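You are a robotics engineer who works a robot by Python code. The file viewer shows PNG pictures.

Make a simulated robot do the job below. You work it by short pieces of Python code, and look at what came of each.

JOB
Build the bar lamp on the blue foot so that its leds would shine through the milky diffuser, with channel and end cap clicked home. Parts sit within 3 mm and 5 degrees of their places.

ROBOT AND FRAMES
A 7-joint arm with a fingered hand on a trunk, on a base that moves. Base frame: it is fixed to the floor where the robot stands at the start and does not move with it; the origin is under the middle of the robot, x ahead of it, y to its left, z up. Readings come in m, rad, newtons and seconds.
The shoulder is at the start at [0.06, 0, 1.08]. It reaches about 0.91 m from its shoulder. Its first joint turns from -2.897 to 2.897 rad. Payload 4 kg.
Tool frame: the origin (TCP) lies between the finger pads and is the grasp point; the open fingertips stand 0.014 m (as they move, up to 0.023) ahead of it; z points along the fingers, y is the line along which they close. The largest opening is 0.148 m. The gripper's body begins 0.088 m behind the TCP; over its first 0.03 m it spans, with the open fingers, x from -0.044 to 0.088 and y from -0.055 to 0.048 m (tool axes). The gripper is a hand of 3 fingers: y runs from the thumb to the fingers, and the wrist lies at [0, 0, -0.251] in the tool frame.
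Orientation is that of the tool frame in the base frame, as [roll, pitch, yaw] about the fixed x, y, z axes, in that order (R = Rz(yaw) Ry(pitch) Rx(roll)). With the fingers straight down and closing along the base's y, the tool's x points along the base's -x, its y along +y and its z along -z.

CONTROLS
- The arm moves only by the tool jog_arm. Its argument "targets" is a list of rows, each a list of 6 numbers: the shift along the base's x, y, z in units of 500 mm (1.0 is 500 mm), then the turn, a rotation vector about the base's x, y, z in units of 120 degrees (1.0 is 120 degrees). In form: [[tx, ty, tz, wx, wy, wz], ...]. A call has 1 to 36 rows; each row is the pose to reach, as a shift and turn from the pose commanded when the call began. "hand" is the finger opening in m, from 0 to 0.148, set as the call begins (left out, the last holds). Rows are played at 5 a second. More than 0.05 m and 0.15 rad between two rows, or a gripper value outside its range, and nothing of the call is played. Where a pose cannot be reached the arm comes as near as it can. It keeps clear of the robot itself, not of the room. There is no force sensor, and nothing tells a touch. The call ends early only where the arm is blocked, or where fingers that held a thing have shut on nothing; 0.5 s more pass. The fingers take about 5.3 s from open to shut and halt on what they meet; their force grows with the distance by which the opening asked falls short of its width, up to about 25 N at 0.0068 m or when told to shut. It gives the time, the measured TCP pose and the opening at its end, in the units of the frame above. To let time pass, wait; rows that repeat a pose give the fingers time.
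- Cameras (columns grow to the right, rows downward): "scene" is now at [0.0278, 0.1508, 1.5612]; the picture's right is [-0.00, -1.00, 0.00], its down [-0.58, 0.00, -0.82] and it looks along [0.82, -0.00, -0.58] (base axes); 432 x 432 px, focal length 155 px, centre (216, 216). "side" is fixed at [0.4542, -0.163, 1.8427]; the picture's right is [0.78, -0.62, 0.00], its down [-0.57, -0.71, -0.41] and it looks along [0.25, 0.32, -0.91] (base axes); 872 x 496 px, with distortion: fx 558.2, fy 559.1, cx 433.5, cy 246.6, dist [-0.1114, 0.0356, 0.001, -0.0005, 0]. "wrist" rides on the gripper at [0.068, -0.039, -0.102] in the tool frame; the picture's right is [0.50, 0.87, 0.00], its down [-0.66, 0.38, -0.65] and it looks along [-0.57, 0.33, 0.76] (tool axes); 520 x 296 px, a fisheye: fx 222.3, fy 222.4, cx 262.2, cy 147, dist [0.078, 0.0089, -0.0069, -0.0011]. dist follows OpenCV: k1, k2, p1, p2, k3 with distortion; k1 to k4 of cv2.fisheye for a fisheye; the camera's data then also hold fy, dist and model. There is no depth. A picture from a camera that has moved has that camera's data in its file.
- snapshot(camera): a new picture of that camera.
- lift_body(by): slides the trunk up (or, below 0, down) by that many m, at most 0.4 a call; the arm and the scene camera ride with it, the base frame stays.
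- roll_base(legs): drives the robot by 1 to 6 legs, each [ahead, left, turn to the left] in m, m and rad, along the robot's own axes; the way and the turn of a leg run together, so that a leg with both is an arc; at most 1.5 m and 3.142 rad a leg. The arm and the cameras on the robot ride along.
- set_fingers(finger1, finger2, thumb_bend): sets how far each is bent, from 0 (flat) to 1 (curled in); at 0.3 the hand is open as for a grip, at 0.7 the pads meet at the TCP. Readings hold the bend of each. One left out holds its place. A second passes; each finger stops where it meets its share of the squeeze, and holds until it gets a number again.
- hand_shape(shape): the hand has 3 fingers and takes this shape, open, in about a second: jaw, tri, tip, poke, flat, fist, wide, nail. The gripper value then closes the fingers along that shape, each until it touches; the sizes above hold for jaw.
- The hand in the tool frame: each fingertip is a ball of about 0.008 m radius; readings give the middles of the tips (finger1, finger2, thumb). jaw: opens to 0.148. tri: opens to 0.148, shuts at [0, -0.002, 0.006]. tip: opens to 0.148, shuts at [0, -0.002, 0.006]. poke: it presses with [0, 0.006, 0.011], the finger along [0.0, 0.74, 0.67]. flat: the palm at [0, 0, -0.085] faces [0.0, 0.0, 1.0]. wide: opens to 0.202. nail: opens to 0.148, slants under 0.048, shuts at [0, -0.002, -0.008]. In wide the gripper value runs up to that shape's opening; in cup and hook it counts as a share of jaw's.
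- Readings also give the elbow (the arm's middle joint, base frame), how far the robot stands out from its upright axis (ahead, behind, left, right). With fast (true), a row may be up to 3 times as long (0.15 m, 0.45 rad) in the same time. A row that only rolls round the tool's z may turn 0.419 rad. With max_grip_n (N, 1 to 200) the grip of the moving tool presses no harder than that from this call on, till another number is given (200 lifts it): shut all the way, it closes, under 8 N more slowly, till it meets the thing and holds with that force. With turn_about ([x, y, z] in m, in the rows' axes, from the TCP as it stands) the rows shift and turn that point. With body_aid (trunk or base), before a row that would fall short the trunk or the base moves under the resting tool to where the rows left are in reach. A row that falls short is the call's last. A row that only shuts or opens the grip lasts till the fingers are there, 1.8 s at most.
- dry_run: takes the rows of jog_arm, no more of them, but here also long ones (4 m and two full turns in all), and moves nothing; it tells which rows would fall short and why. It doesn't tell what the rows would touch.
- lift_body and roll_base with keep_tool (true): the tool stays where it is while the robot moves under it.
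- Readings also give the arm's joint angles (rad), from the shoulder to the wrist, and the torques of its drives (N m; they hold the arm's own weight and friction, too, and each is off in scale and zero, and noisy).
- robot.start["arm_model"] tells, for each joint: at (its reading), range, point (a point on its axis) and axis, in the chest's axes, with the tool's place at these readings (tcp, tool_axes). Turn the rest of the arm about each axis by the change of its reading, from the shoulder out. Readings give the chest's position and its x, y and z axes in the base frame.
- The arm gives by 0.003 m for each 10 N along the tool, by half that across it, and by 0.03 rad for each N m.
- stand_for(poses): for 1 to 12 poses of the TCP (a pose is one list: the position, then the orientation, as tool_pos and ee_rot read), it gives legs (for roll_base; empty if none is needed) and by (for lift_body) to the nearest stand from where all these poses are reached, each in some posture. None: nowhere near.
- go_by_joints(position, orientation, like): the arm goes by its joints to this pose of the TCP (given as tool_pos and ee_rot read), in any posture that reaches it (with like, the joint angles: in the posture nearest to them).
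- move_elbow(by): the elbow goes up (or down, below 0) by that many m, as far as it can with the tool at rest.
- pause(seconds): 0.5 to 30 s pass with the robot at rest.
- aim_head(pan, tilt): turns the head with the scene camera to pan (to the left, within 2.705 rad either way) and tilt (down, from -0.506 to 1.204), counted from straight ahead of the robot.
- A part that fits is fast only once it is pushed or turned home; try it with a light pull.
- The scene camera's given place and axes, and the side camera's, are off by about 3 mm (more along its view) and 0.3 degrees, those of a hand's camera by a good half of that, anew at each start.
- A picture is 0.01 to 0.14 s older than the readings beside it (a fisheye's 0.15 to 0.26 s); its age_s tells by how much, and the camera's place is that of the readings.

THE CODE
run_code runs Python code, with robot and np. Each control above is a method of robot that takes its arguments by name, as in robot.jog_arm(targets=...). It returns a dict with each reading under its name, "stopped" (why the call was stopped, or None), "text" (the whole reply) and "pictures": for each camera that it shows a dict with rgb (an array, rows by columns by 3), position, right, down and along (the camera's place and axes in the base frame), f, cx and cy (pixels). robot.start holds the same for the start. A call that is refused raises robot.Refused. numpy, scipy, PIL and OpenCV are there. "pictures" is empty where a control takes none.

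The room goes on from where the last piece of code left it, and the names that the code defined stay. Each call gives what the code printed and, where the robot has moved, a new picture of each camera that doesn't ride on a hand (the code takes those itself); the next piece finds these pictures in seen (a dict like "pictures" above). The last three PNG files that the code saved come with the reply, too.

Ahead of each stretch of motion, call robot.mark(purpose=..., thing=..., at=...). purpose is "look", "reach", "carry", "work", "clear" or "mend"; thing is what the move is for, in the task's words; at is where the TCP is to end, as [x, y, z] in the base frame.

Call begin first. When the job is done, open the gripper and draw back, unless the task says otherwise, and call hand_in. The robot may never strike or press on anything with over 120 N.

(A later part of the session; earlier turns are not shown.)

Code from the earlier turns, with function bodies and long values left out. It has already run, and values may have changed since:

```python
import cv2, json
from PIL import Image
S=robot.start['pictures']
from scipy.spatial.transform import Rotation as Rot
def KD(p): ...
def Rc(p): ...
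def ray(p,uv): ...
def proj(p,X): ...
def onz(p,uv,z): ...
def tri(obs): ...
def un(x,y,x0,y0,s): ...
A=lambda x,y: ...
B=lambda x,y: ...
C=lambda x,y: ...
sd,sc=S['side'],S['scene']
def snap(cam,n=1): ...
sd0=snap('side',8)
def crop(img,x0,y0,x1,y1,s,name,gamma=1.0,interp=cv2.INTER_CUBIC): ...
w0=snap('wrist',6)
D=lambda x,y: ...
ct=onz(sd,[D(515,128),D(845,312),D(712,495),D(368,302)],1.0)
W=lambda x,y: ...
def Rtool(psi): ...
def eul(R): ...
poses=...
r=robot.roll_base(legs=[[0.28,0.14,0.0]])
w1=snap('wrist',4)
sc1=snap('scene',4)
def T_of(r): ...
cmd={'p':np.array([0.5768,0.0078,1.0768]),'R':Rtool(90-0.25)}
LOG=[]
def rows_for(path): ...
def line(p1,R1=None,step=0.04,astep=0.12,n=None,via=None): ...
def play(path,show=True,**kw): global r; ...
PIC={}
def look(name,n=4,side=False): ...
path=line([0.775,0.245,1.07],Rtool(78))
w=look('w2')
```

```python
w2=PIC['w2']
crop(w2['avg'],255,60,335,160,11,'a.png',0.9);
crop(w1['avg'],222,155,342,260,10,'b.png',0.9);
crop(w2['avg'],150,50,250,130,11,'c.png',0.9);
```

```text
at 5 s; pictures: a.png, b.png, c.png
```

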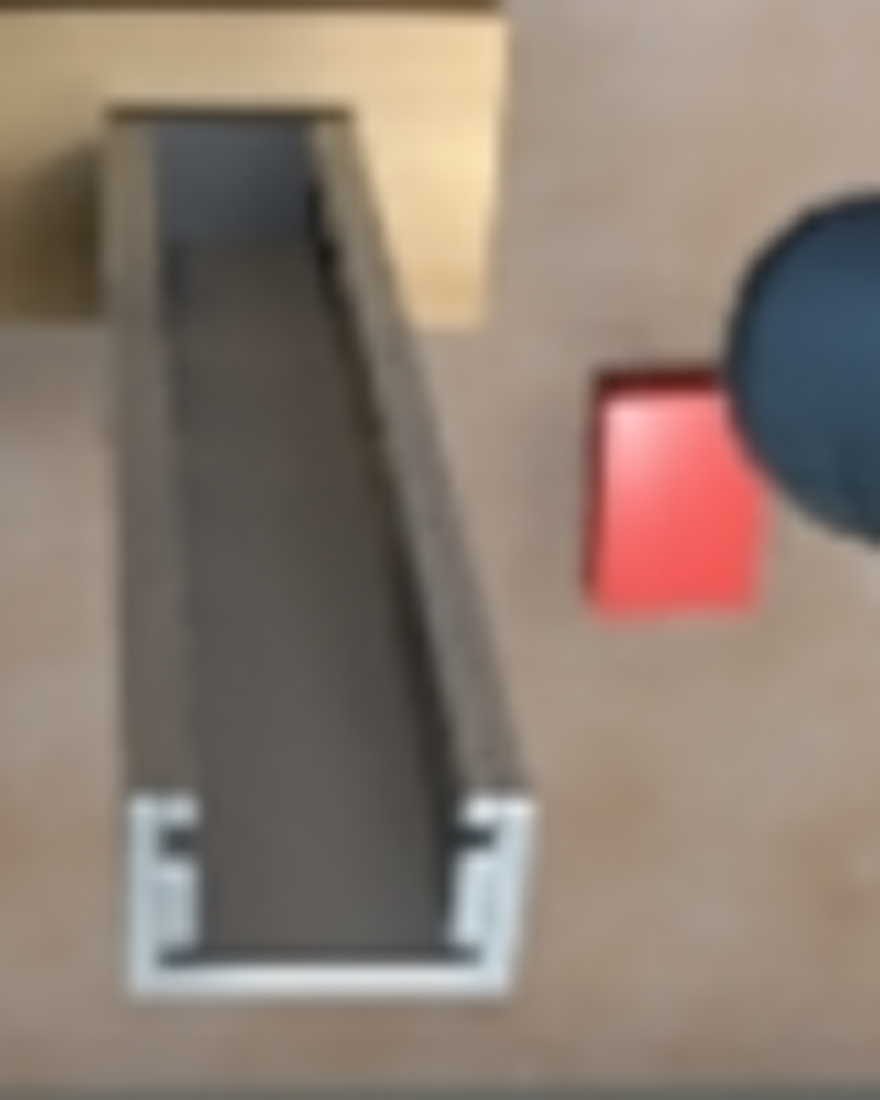

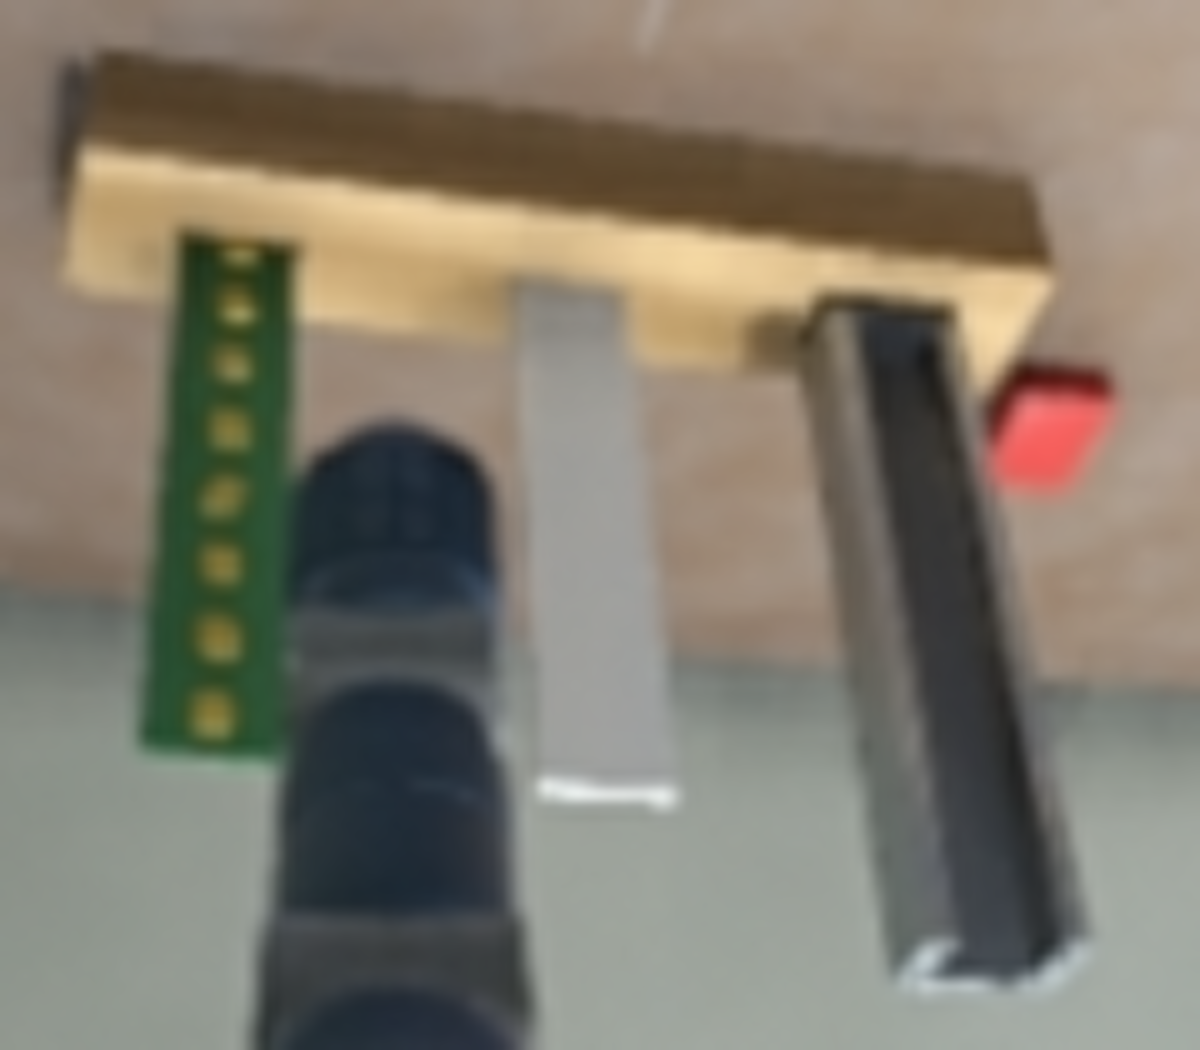

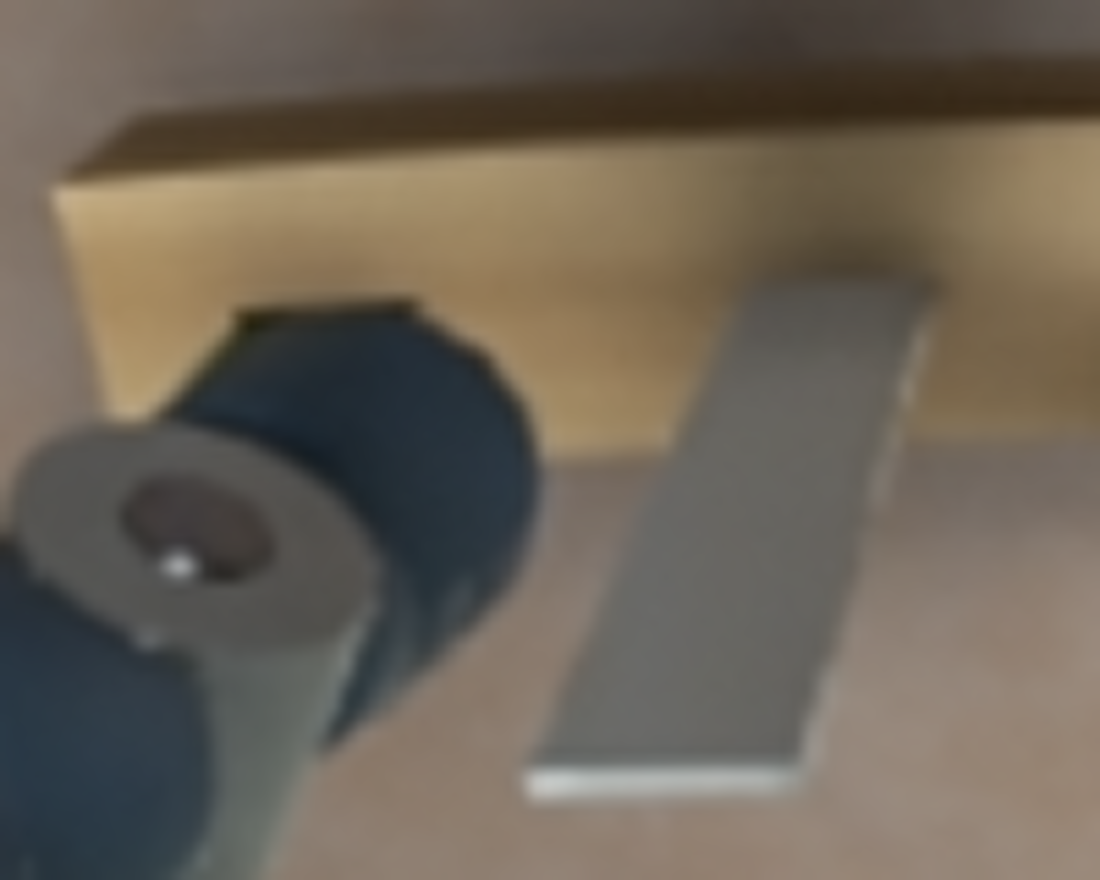

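```python
E=lambda x,y:un(x,y,255,60,11); F=lambda x,y:un(x,y,222,155,10); G=lambda x,y:un(x,y,150,50,11)
OB={
'chFL':[('sd0',D(515,132)),('w2',E(510,996))],
'chFR':[('sd0',D(840,312)),('w2',E(128,996)),('w1',F(893,988))],
'chNR':[('sd0',D(712,490)),('w2',E(130,796)),('w1',F(932,942))],
'chNL':[('sd0',D(374,302)),('w2',E(533,794)),('w1',F(1094,942))],
'dif':[('sd0',A(518,386)),('w2',G(663,780)),('w1',F(607,792))],
'ledR':[('sd0',A(832,560)),('w1',F(138,745))],
'rNL':[('sd0',A(110,490)),('w2',E(510,10)),('w1',F(1055,270)),('w0',W(858,557))],
'rNR':[('sd0',A(805,895)),('w2',G(50,187)),('w1',F(80,145)),('w0',W(308,510))],
'rFR':[('sd0',A(890,762)),('w1',F(63,288))],
'capNR':[('sd0',D(335,722)),('w2',E(607,392)),('w1',F(1018,385))],
'capNL':[('sd0',D(108,625)),('w1',F(1120,395))],
'capFR':[('w2',E(595,617)),('w1',F(970,490))],
'capFL':[('sd0',D(305,320)),('w2',E(757,613)),('w1',F(1065,497))],
}
XX={}
for k,o in OB.items():
    X,res=tri([(PIC[c],uv) for c,uv in o]); XX[k]=X; print(k,X,res)
c4=np.array([XX[k] for k in('chFL','chFR','chNR','chNL')]); print(c4.mean(0))
q=onz(w2,[E(510,996),E(128,996),E(130,796),E(533,794)],c4[:,2].mean()); d=np.roll(q,-1,0)-q
print(q,q.mean(0),np.linalg.norm(d,axis=1),np.degrees(np.arctan2(d[:,1],d[:,0])))
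```

```text
chFL [0.8239 0.3031 1.0085] [array([-0.34, -0.82]), array([-1.2 , -1.06])]
chFR [0.8375 0.2717 1.004 ] [array([ 0.15, -0.96]), array([-0.93, -1.57]), array([0.2 , 0.02])]
chNR [0.8168 0.2647 1.003 ] [array([ 0.06, -1.04]), array([-1.22, -1.4 ]), array([ 0.23, -0.15])]
chNL [0.8058 0.2987 1.0026] [array([ 0.37, -0.69]), array([-0.56, -1.36]), array([0.3 , 0.03])]
dif [0.8442 0.2087 0.9695] [array([ 0.31, -1.02]), array([-0.76, -1.26]), array([ 0.23, -0.22])]
ledR [0.8712 0.1179 0.9709] [array([-0.04, -0.03]), array([-0.04, -0.01])]
rNL [0.788  0.3154 0.8297] [array([ 0.57, -0.7 ]), array([-0.68, -0.55]), array([ 0.06, -0.37]), array([0.4 , 0.08])]
rNR [0.863  0.0873 0.8305] [array([ 1.33, -0.91]), array([-0.08, -1.29]), array([-0.04, -0.52]), array([0.45, 0.21])]
rFR [0.9029 0.1013 0.8396] [array([-0.12, -0.1 ]), array([-0.12, -0.05])]
capNR [0.8499 0.3644 0.8068] [array([ 0.58, -0.17]), array([-0.09, -0.25]), array([ 0.42, -0.07])]
capNL [0.8345 0.3865 0.8135] [array([0.07, 0.  ]), array([ 0.05, -0.01])]
capFR [0.8896 0.3786 0.813 ] [array([-0.44,  0.29]), array([ 0.32, -0.13])]
capFL [0.8757 0.4032 0.8169] [array([ 0.37, -0.48]), array([-0.4 , -0.47]), array([ 0.38, -0.06])]
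[0.821  0.2846 1.0045]
[[0.8278 0.3068 1.0045]
 [0.8387 0.2731 1.0045]
 [0.817  0.266  1.0045]
 [0.8059 0.2991 1.0045]] [0.8224 0.2862 1.0045] [0.0354 0.0229 0.0349 0.0233] [ -72.0999 -161.8556  108.5509   19.376 ]
at 5 s; pictures: none, as the robot has not moved
```

```python
robot.mark(purpose="reach",thing="channel",at=[0.8165,0.2837,0.968])
play(line([0.8165,0.2837,1.008],Rtool(78.3),via=[[0.8165,0.2837,1.06],[0.8165,0.2837,1.045]],step=0.025),hand=0.06)
w=look('w3',6); crop(w['avg'],0,0,520,296,3,'c.png',0.8); crop(w['avg'],217,115,307,180,12,'a.png',0.9); crop(w['avg'],140,20,330,130,7,'b.png',0.9);
```

```text
t 6.4 stopped None cmd [0.8165 0.2837 1.008 ] err mm [-1.8  0.2 -1.1] deg [-0.04  0.24 -0.31] gap 0.0598 
 q [-0.234, 0.48, 0.094, 1.525, -0.049, 1.14, -1.03] tau [0.13, -14.66, 0.34, -5.67, -0.01, 0.07, 0.06] 
 tips [[0.0327, 0.0187, 0.0058], [-0.0335, 0.0185, 0.0067], [-0.001, -0.0381, 0.0055]] bend [0.54, 0.54, 0.54] trunk [-0.515, 0.075]
w3 cam in cmd tool [ 0.07   -0.0381 -0.1023] [-36.794  -21.4474  57.511 ]
at 6 s; pictures: scene, side, c.png, a.png, b.png
```

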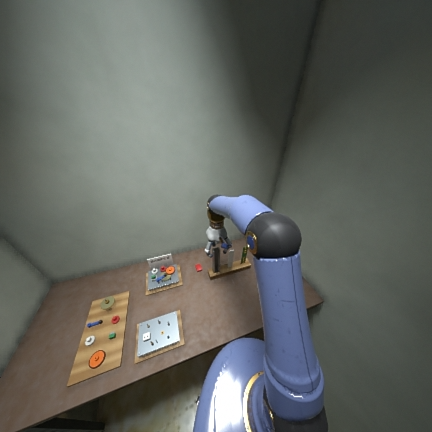

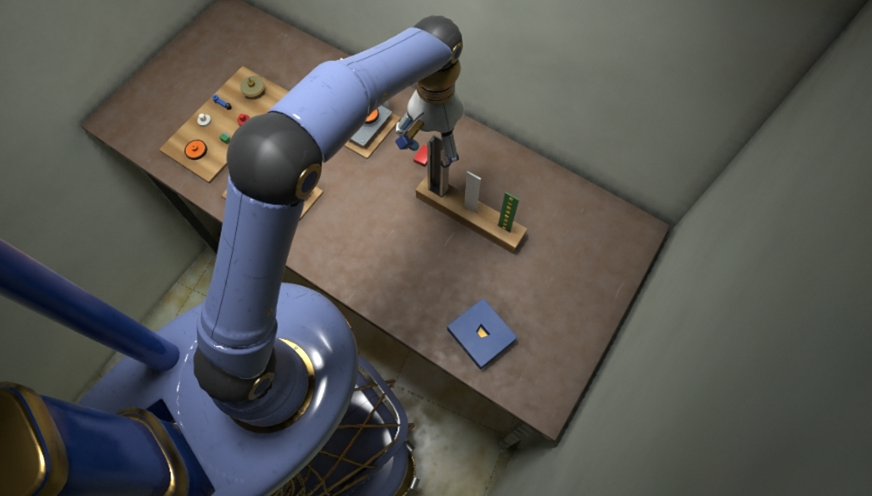

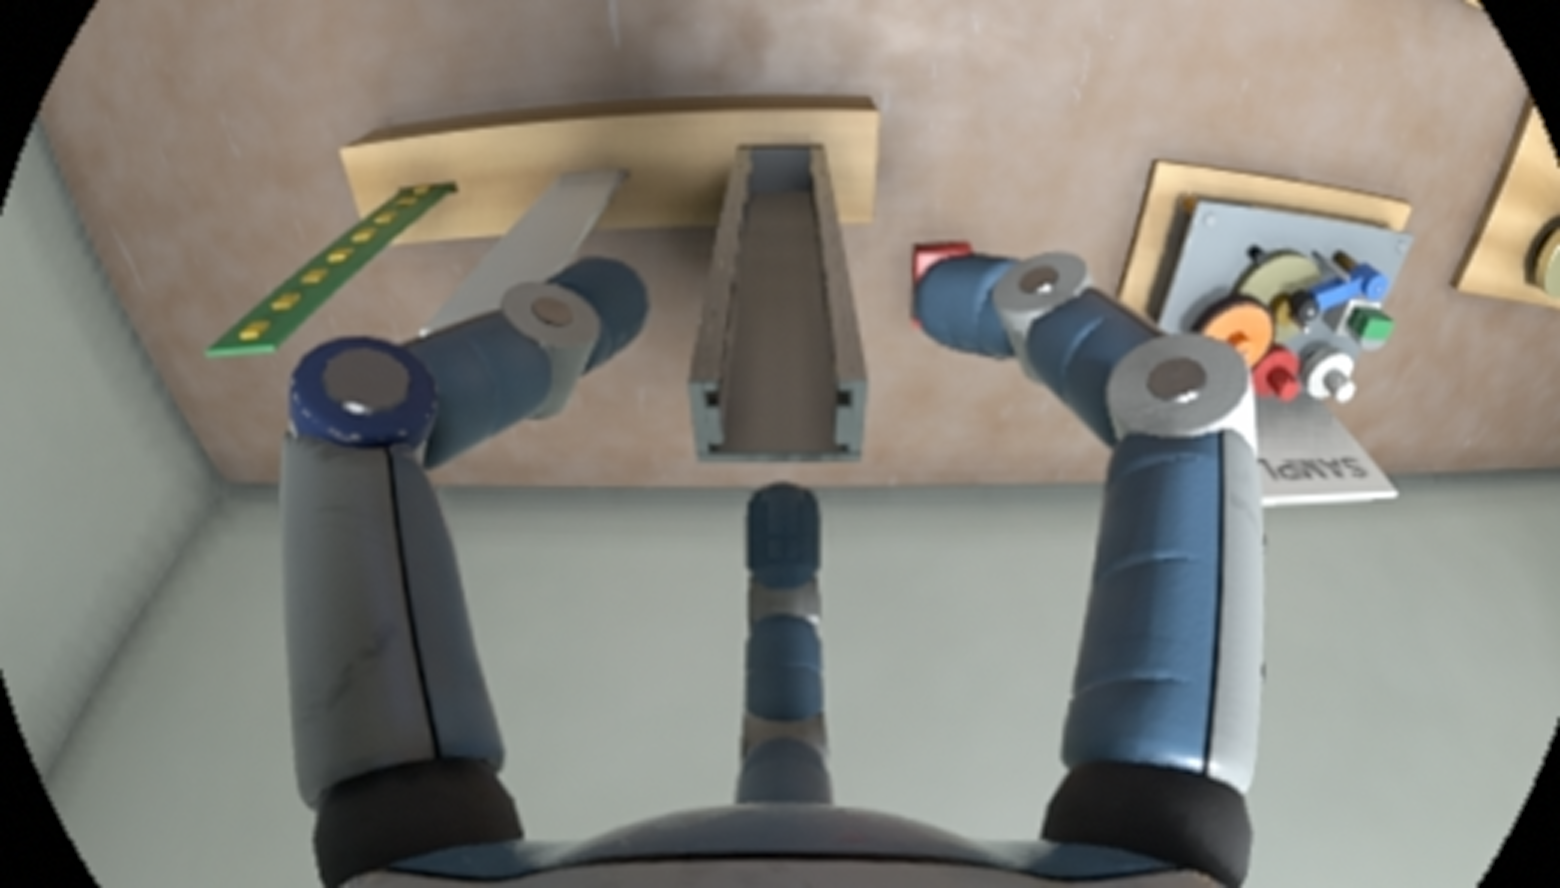

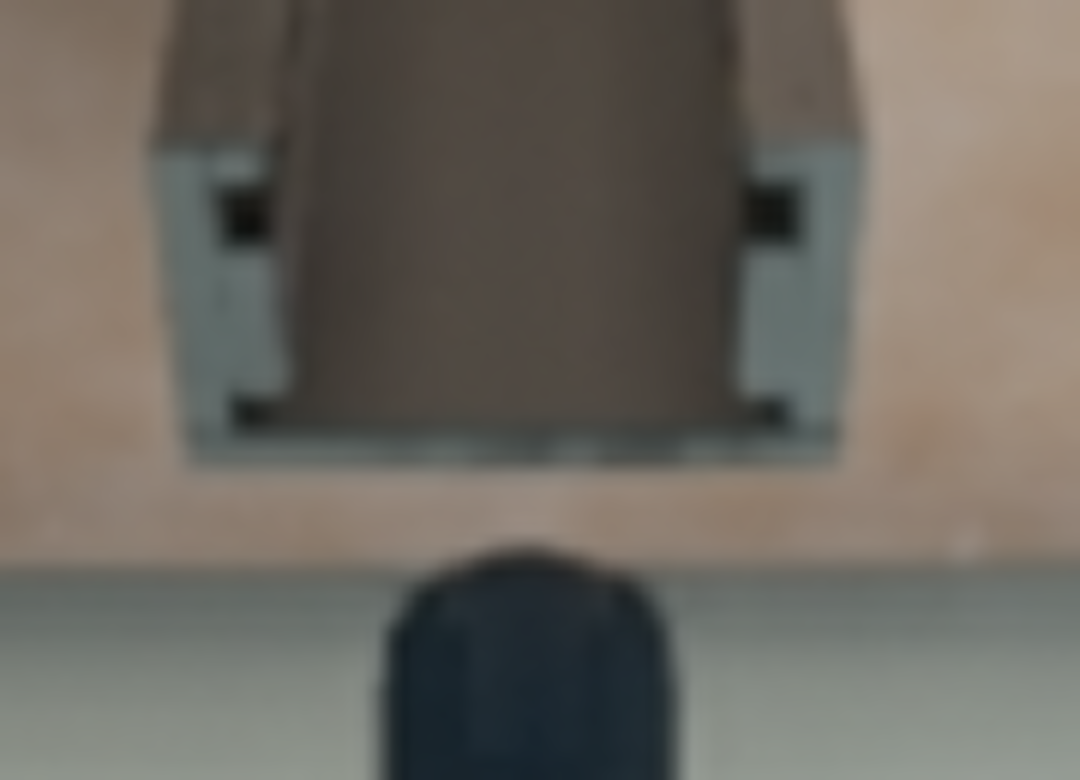

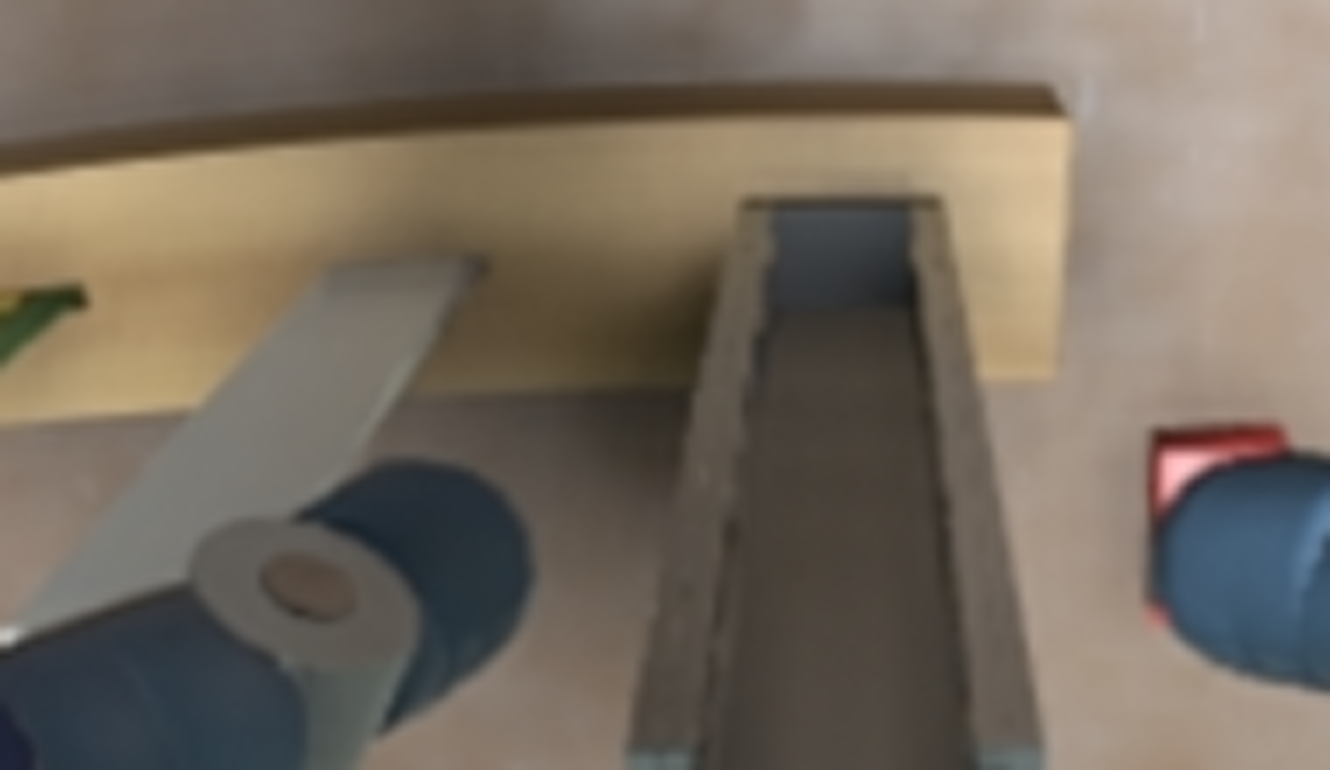

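```python
w3=PIC['w3']; H=lambda x,y:un(x,y,217,115,12)
pts={'FL':(838,466),'FR':(186,468),'NR':(151,143),'NL':(866,141),'dR0':(213,184),'dR1':(219,245),'dL0':(804,183),'dL1':(800,243),'lR0':(230,395),'lR1':(233,431),'lL0':(792,396),'lL1':(790,431),'ribR':(292,394),'ribL':(735,395),'lipR':(272,144),'lipL':(746,143)}
for k in('FL','FR','NR','NL'):
    OB['ch'+k].append(('w3',H(*pts[k]))); print(k,tri([(PIC[c],uv) for c,uv in OB['ch'+k] if c!='sd0']))
q=onz(w3,[H(*v) for v in pts.values()],1.004); c=q[:4].mean(0); e=(q[0]+q[3]-q[1]-q[2]); e/=np.linalg.norm(e); n=np.cross(e,[0,0,1])
print(c,np.degrees(np.arctan2(n[1],n[0])))
for k,v in zip(pts,q): print(k,np.round([(v-c)@n*1e3,(v-c)@e*1e3],2))
# fingertip check
p,R=T_of(r)
im=crop(w3['avg'],150,70,370,200,6,None,0.9).copy()
for t in r['fingertips']:
    X=p+R@np.array(t); d=X-w3['position']; d/=np.linalg.norm(d); a=np.cross(d,[0,0,1]);a/=np.linalg.norm(a);b=np.cross(d,a)
    cs=np.array([X+0.008*(np.cos(u)*a+np.sin(u)*b) for u in np.linspace(0,6.283,40)])
    uv=(proj(w3,cs)+.5-[150,70])*6-.5
    cv2.polylines(im,[np.int32(uv*16)],True,(255,255,0),1,cv2.LINE_AA,4)
Image.fromarray(im).save('a.png')
crop(w3['avg'],62,52,162,127,11,'b.png',0.9);
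```

```text
FL (array([0.8197, 0.3015, 1.0144]), [array([-0.15, -0.58]), array([0.24, 0.94])])
FR (array([0.8393, 0.2727, 1.0034]), [array([-0.58, -0.43]), array([-0.04,  0.14]), array([1.01, 0.26])])
NR (array([0.8187, 0.2659, 1.0026]), [array([-0.66,  0.15]), array([0.03, 0.08]), array([ 0.98, -0.44])])
NL (array([0.8081, 0.3   , 1.0016]), [array([-0.49,  0.14]), array([-0.11,  0.09]), array([ 1.12, -0.58])])
[0.8229 0.2854 1.004 ] 18.386182972020872
FL [10.75 17.6 ]
FR [ 10.79 -17.72]
NR [-10.79 -17.46]
NL [-10.75  17.58]
dR0 [ -8.26 -14.6 ]
dR1 [ -4.44 -14.62]
dL0 [-8.19 14.67]
dL1 [-4.45 14.68]
lR0 [  5.56 -14.87]
lR1 [  8.11 -14.93]
lL0 [ 5.73 14.82]
lL1 [ 8.2  14.85]
ribR [  5.5  -11.57]
ribL [ 5.65 11.8 ]
lipR [-10.66 -11.49]
lipL [-10.62  11.7 ]
at 6 s; pictures: a.png, b.png
```

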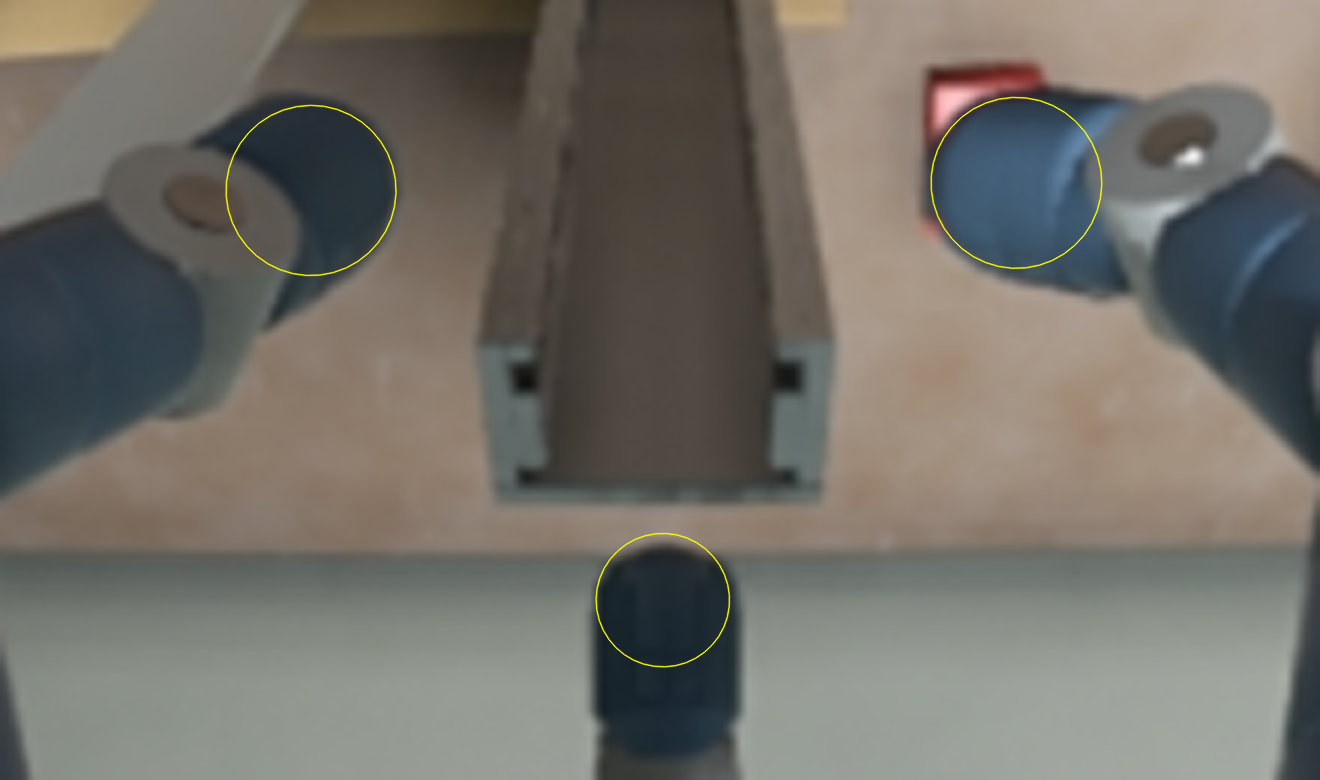

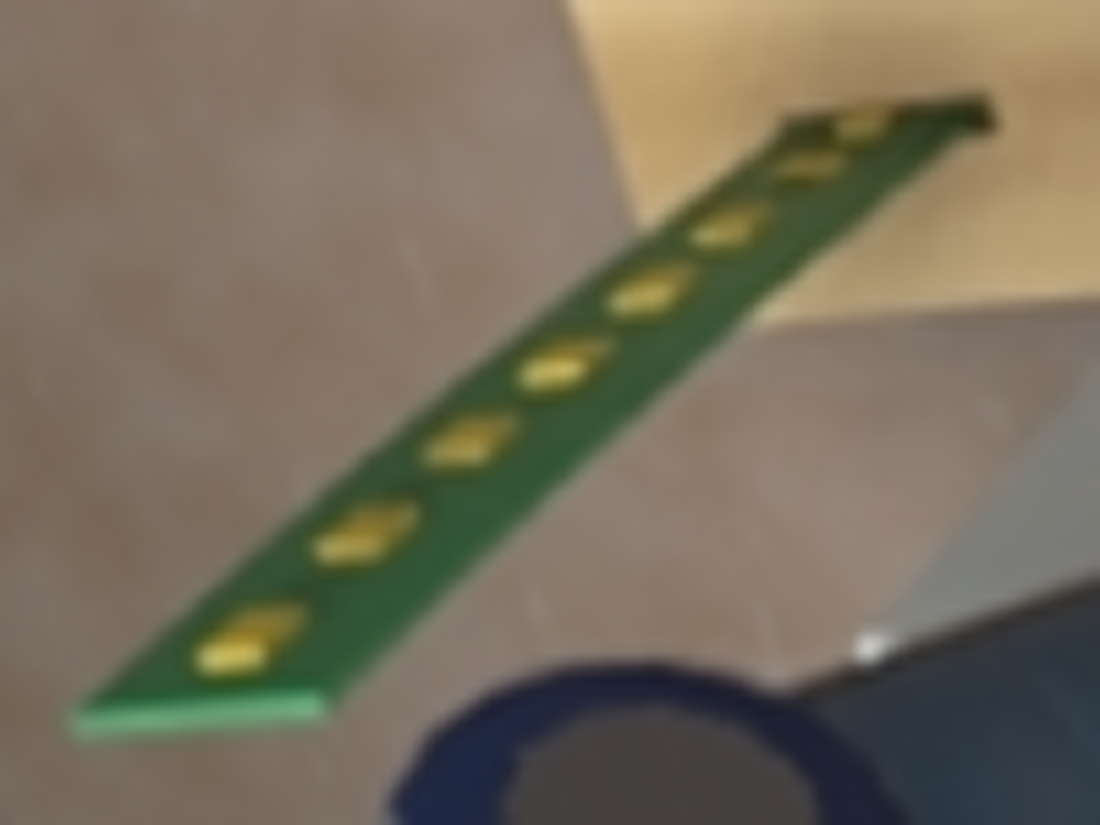

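```python
robot.mark(purpose="reach",thing="channel",at=[0.818,0.2832,0.972])
play(line([0.8180,0.2832,0.972],Rtool(78.5),step=0.015),hand=0.044)
w=look('w4',6)
play(line(cmd['p'],n=1),hand=0.026)
w=look('w5',6); crop(w['avg'],0,0,520,296,3,'c.png',0.8); crop(PIC['w4']['avg'],180,20,340,220,5,'a.png',0.8); crop(w['avg'],180,20,340,220,5,'b.png',0.8);
```

```text
t 7.6 stopped None cmd [0.818  0.2832 0.972 ] err mm [-0.7  0.   0.2] deg [-0.02  0.06  0.12] gap 0.0421 
 q [-0.23, 0.525, 0.094, 1.573, -0.056, 1.049, -1.035] tau [-0.15, -15.05, 0.37, -5.53, -0.04, 0.08, 0.12] 
 tips [[0.025, 0.0158, 0.0058], [-0.0253, 0.0145, 0.0059], [-0.0003, -0.0292, 0.006]] bend [0.59, 0.59, 0.58] trunk [-0.515, 0.075]
w4 cam in cmd tool [ 0.0696 -0.0378 -0.101 ] [-36.9341 -21.2968  57.3112]
t 9.3 stopped None cmd [0.818  0.2832 0.972 ] err mm [-1.9 -0.1 -1.2] deg [ 0.01 -0.12 -0.05] gap 0.0257 
 q [-0.23, 0.524, 0.094, 1.574, -0.054, 1.044, -1.035] tau [0.4, -15.29, 0.54, -5.85, -0.05, 0.36, 0.07] 
 tips [[0.0045, 0.0002, -0.0001], [-0.0176, 0.0149, 0.005], [-0.0003, -0.0161, 0.0031]] bend [0.73, 0.62, 0.64] trunk [-0.515, 0.075]
w5 cam in cmd tool [ 0.0689 -0.0382 -0.101 ] [-37.0673 -21.4603  57.2844]
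at 9 s; pictures: scene, side, c.png, a.png, b.png
```

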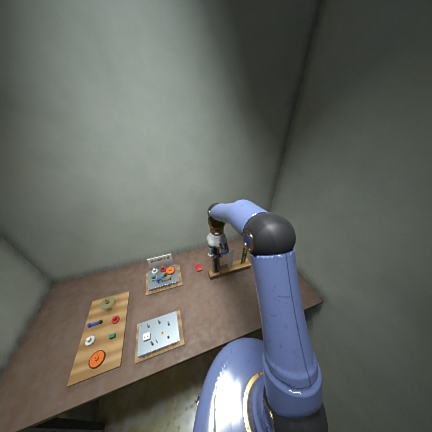

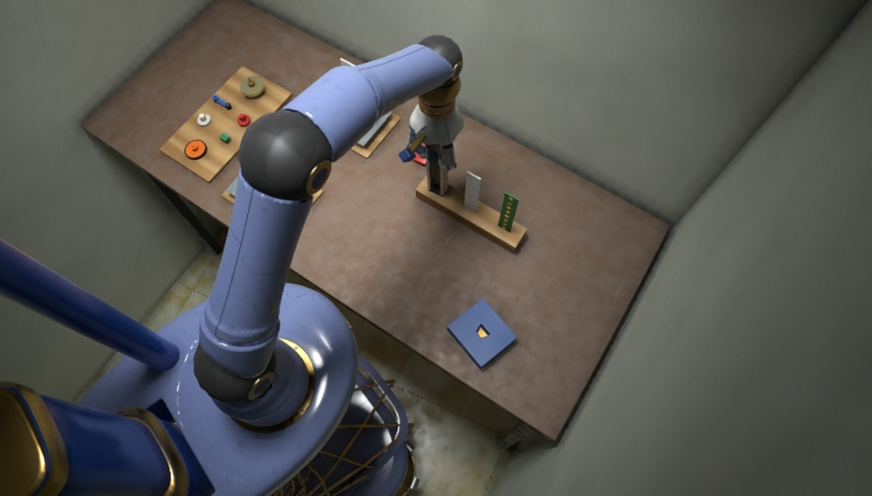

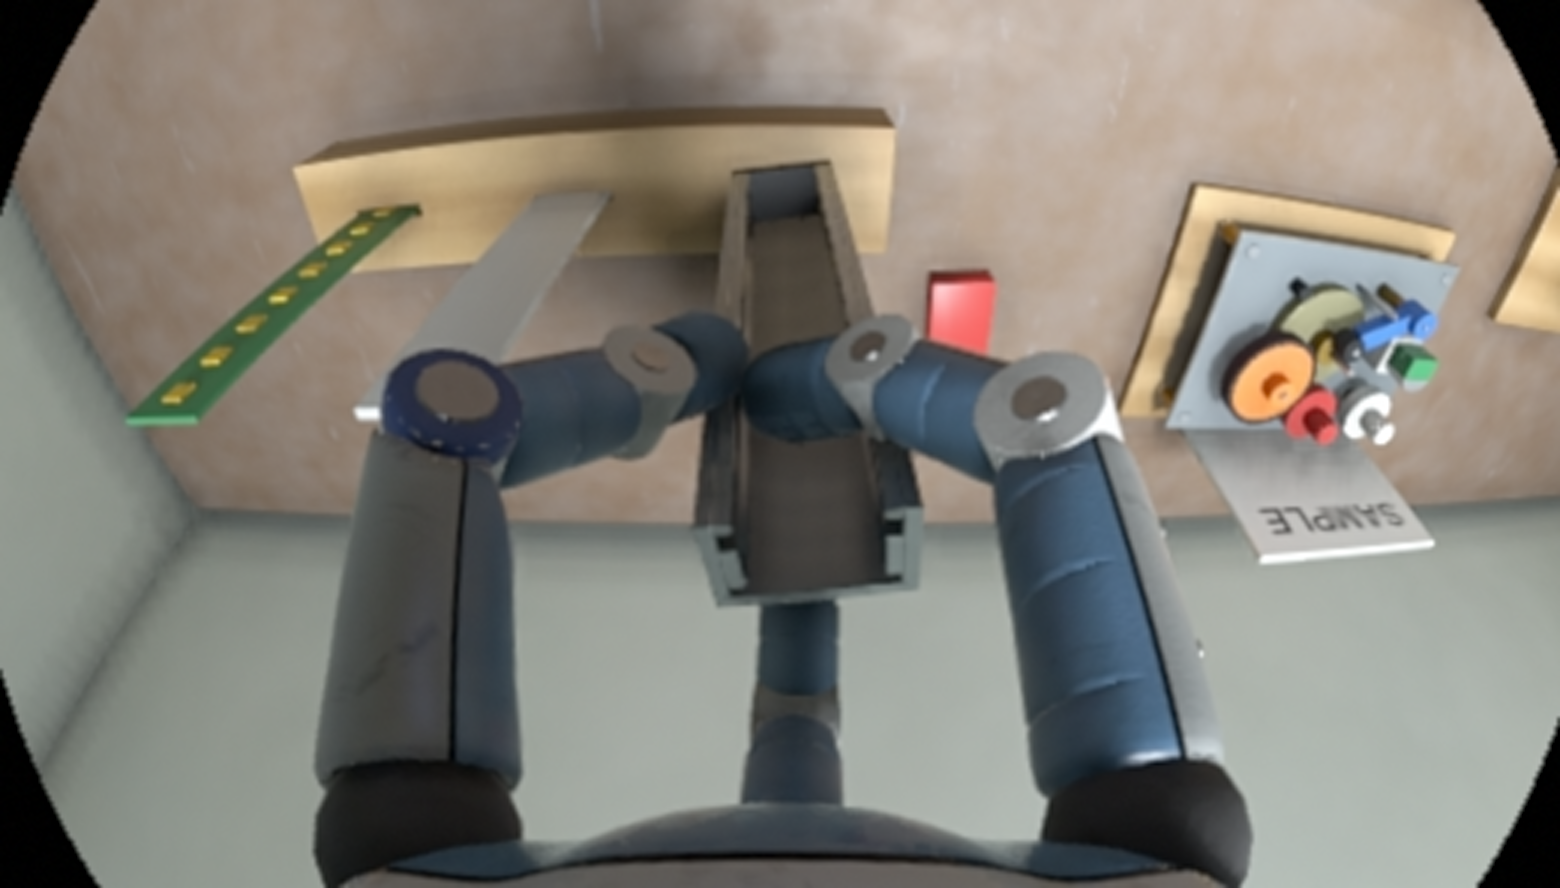

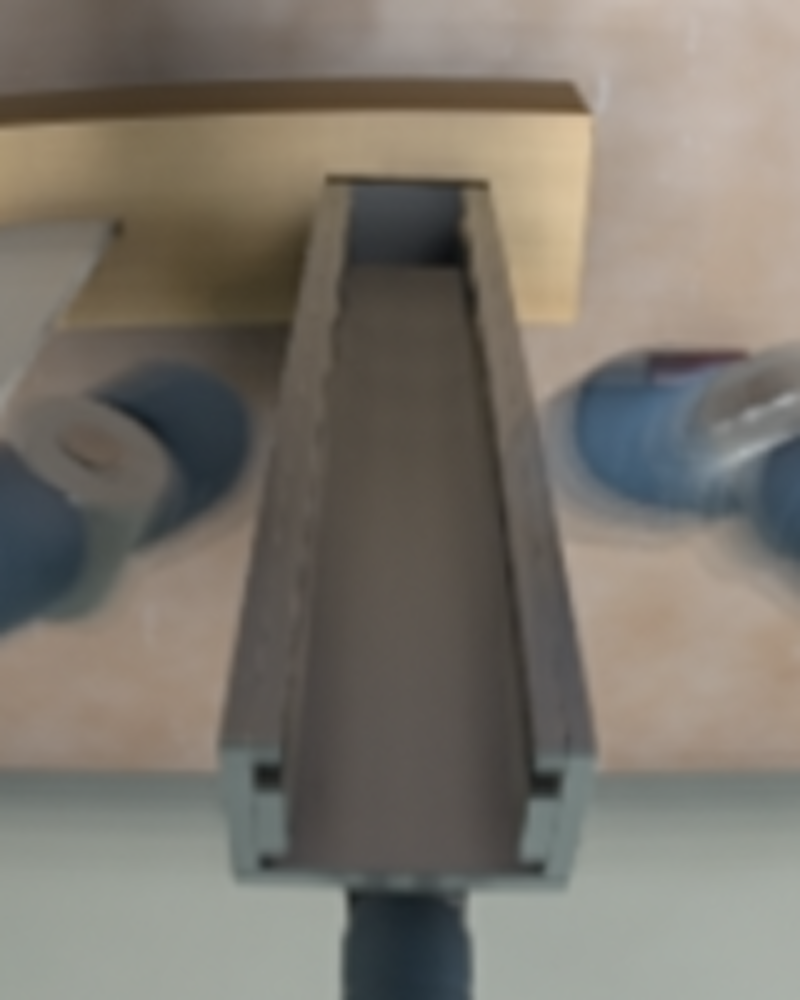

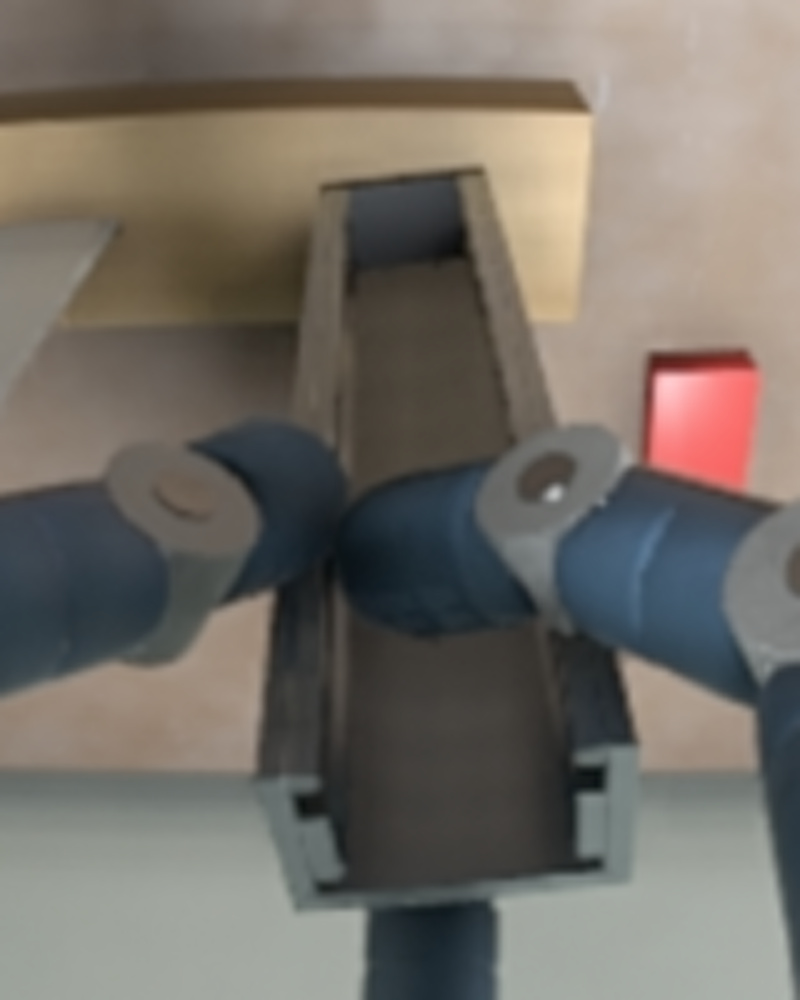

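```python
robot.mark(purpose="carry",thing="channel",at=[0.818,0.2832,1.002])
play(line([0.8180,0.2832,0.980],step=0.004))
w=look('w6',6); crop(w['avg'],180,20,340,220,5,'b.png',0.8);
```

```text
t 10.5 stopped None cmd [0.818  0.2832 0.98  ] err mm [-0.1 -0.1  0.9] deg [ 0.03 -0.01 -0.05] gap 0.028 
 q [-0.227, 0.517, 0.096, 1.555, -0.054, 1.072, -1.038] tau [-0.12, -15.29, 0.64, -6.29, -0.07, 0.24, 0.09] 
 tips [[0.014, 0.0055, 0.0036], [-0.0202, 0.0123, 0.0054], [-0.0003, -0.019, 0.0041]] bend [0.68, 0.61, 0.63] trunk [-0.515, 0.075]
w6 cam in cmd tool [ 0.0682 -0.0384 -0.1033] [-37.0247 -21.2643  57.2661]
at 11 s; pictures: scene, side, b.png
```

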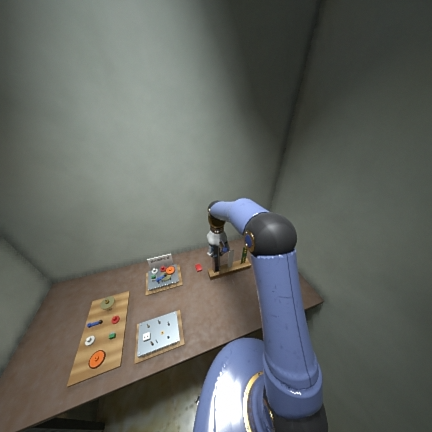

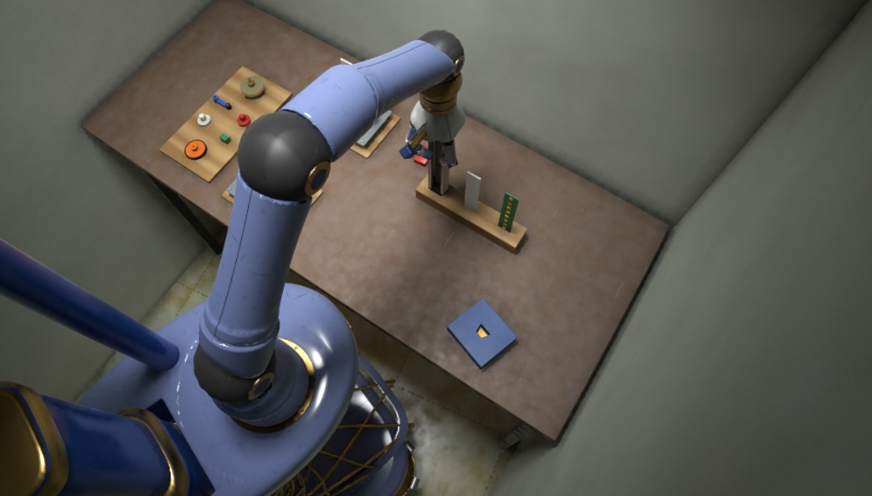

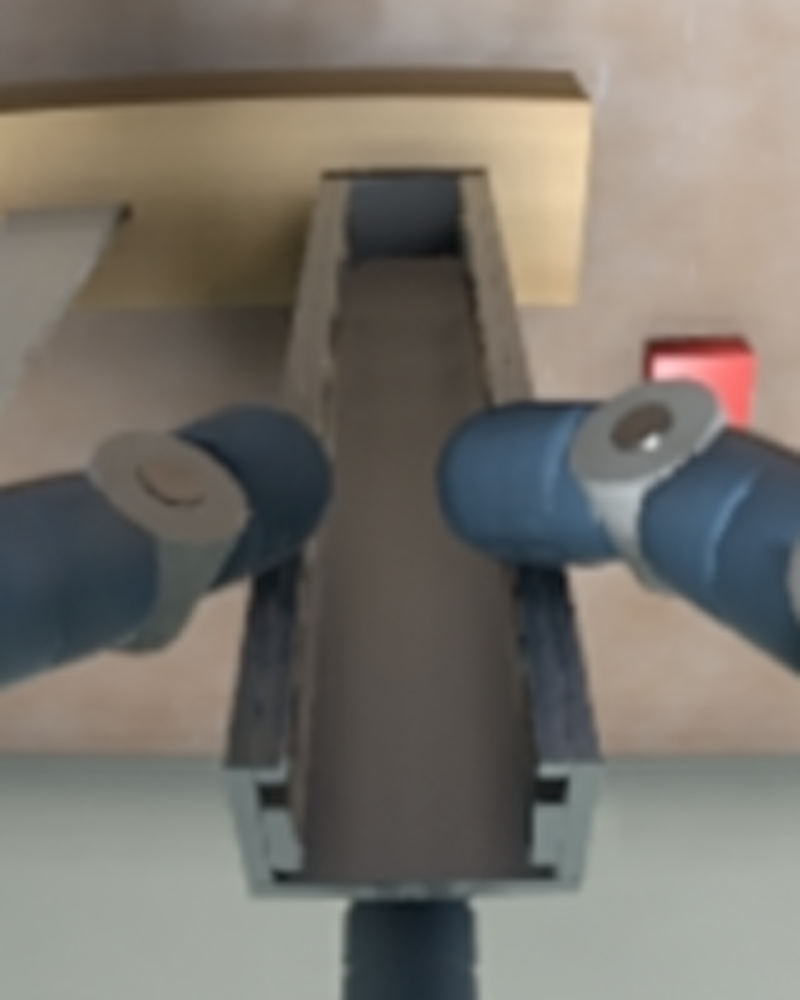

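```python
robot.mark(purpose="carry",thing="channel",at=[0.695,0.0,0.985])
play(line([0.765,0.235,1.015],Rtool(75),via=[[0.818,0.2832,1.02],[0.818,0.2832,1.02],[0.79,0.275,1.015]],step=0.015))
w=look('w7',6,side=True); crop(w['avg'],200,20,360,220,6,'b.png',0.8); crop(PIC['w7s']['avg'],400,160,470,230,14,'a.png',0.7);
sc2=snap('scene',6); crop(sc2['avg'],190,245,250,295,16,'c.png',0.7);
```

```text
t 12.6 stopped None cmd [0.765 0.235 1.015] err mm [-0.4 -0.2 -0.3] deg [-0.34 -0.26 -0.1 ] gap 0.0284 
 q [-0.162, 0.297, 0.079, 1.78, -0.031, 1.065, -1.059] tau [-0.14, -12.4, -0.04, -5.89, -0.08, 0.22, 0.06] 
 tips [[0.0138, 0.0062, 0.0029], [-0.0216, 0.0117, 0.0063], [-0.0003, -0.019, 0.0041]] bend [0.67, 0.61, 0.63] trunk [-0.515, 0.075]
w7 cam in cmd tool [ 0.0689 -0.0397 -0.1028] [-36.886  -21.6525  57.3876]
at 13 s; pictures: scene, side, b.png, a.png, c.png
```

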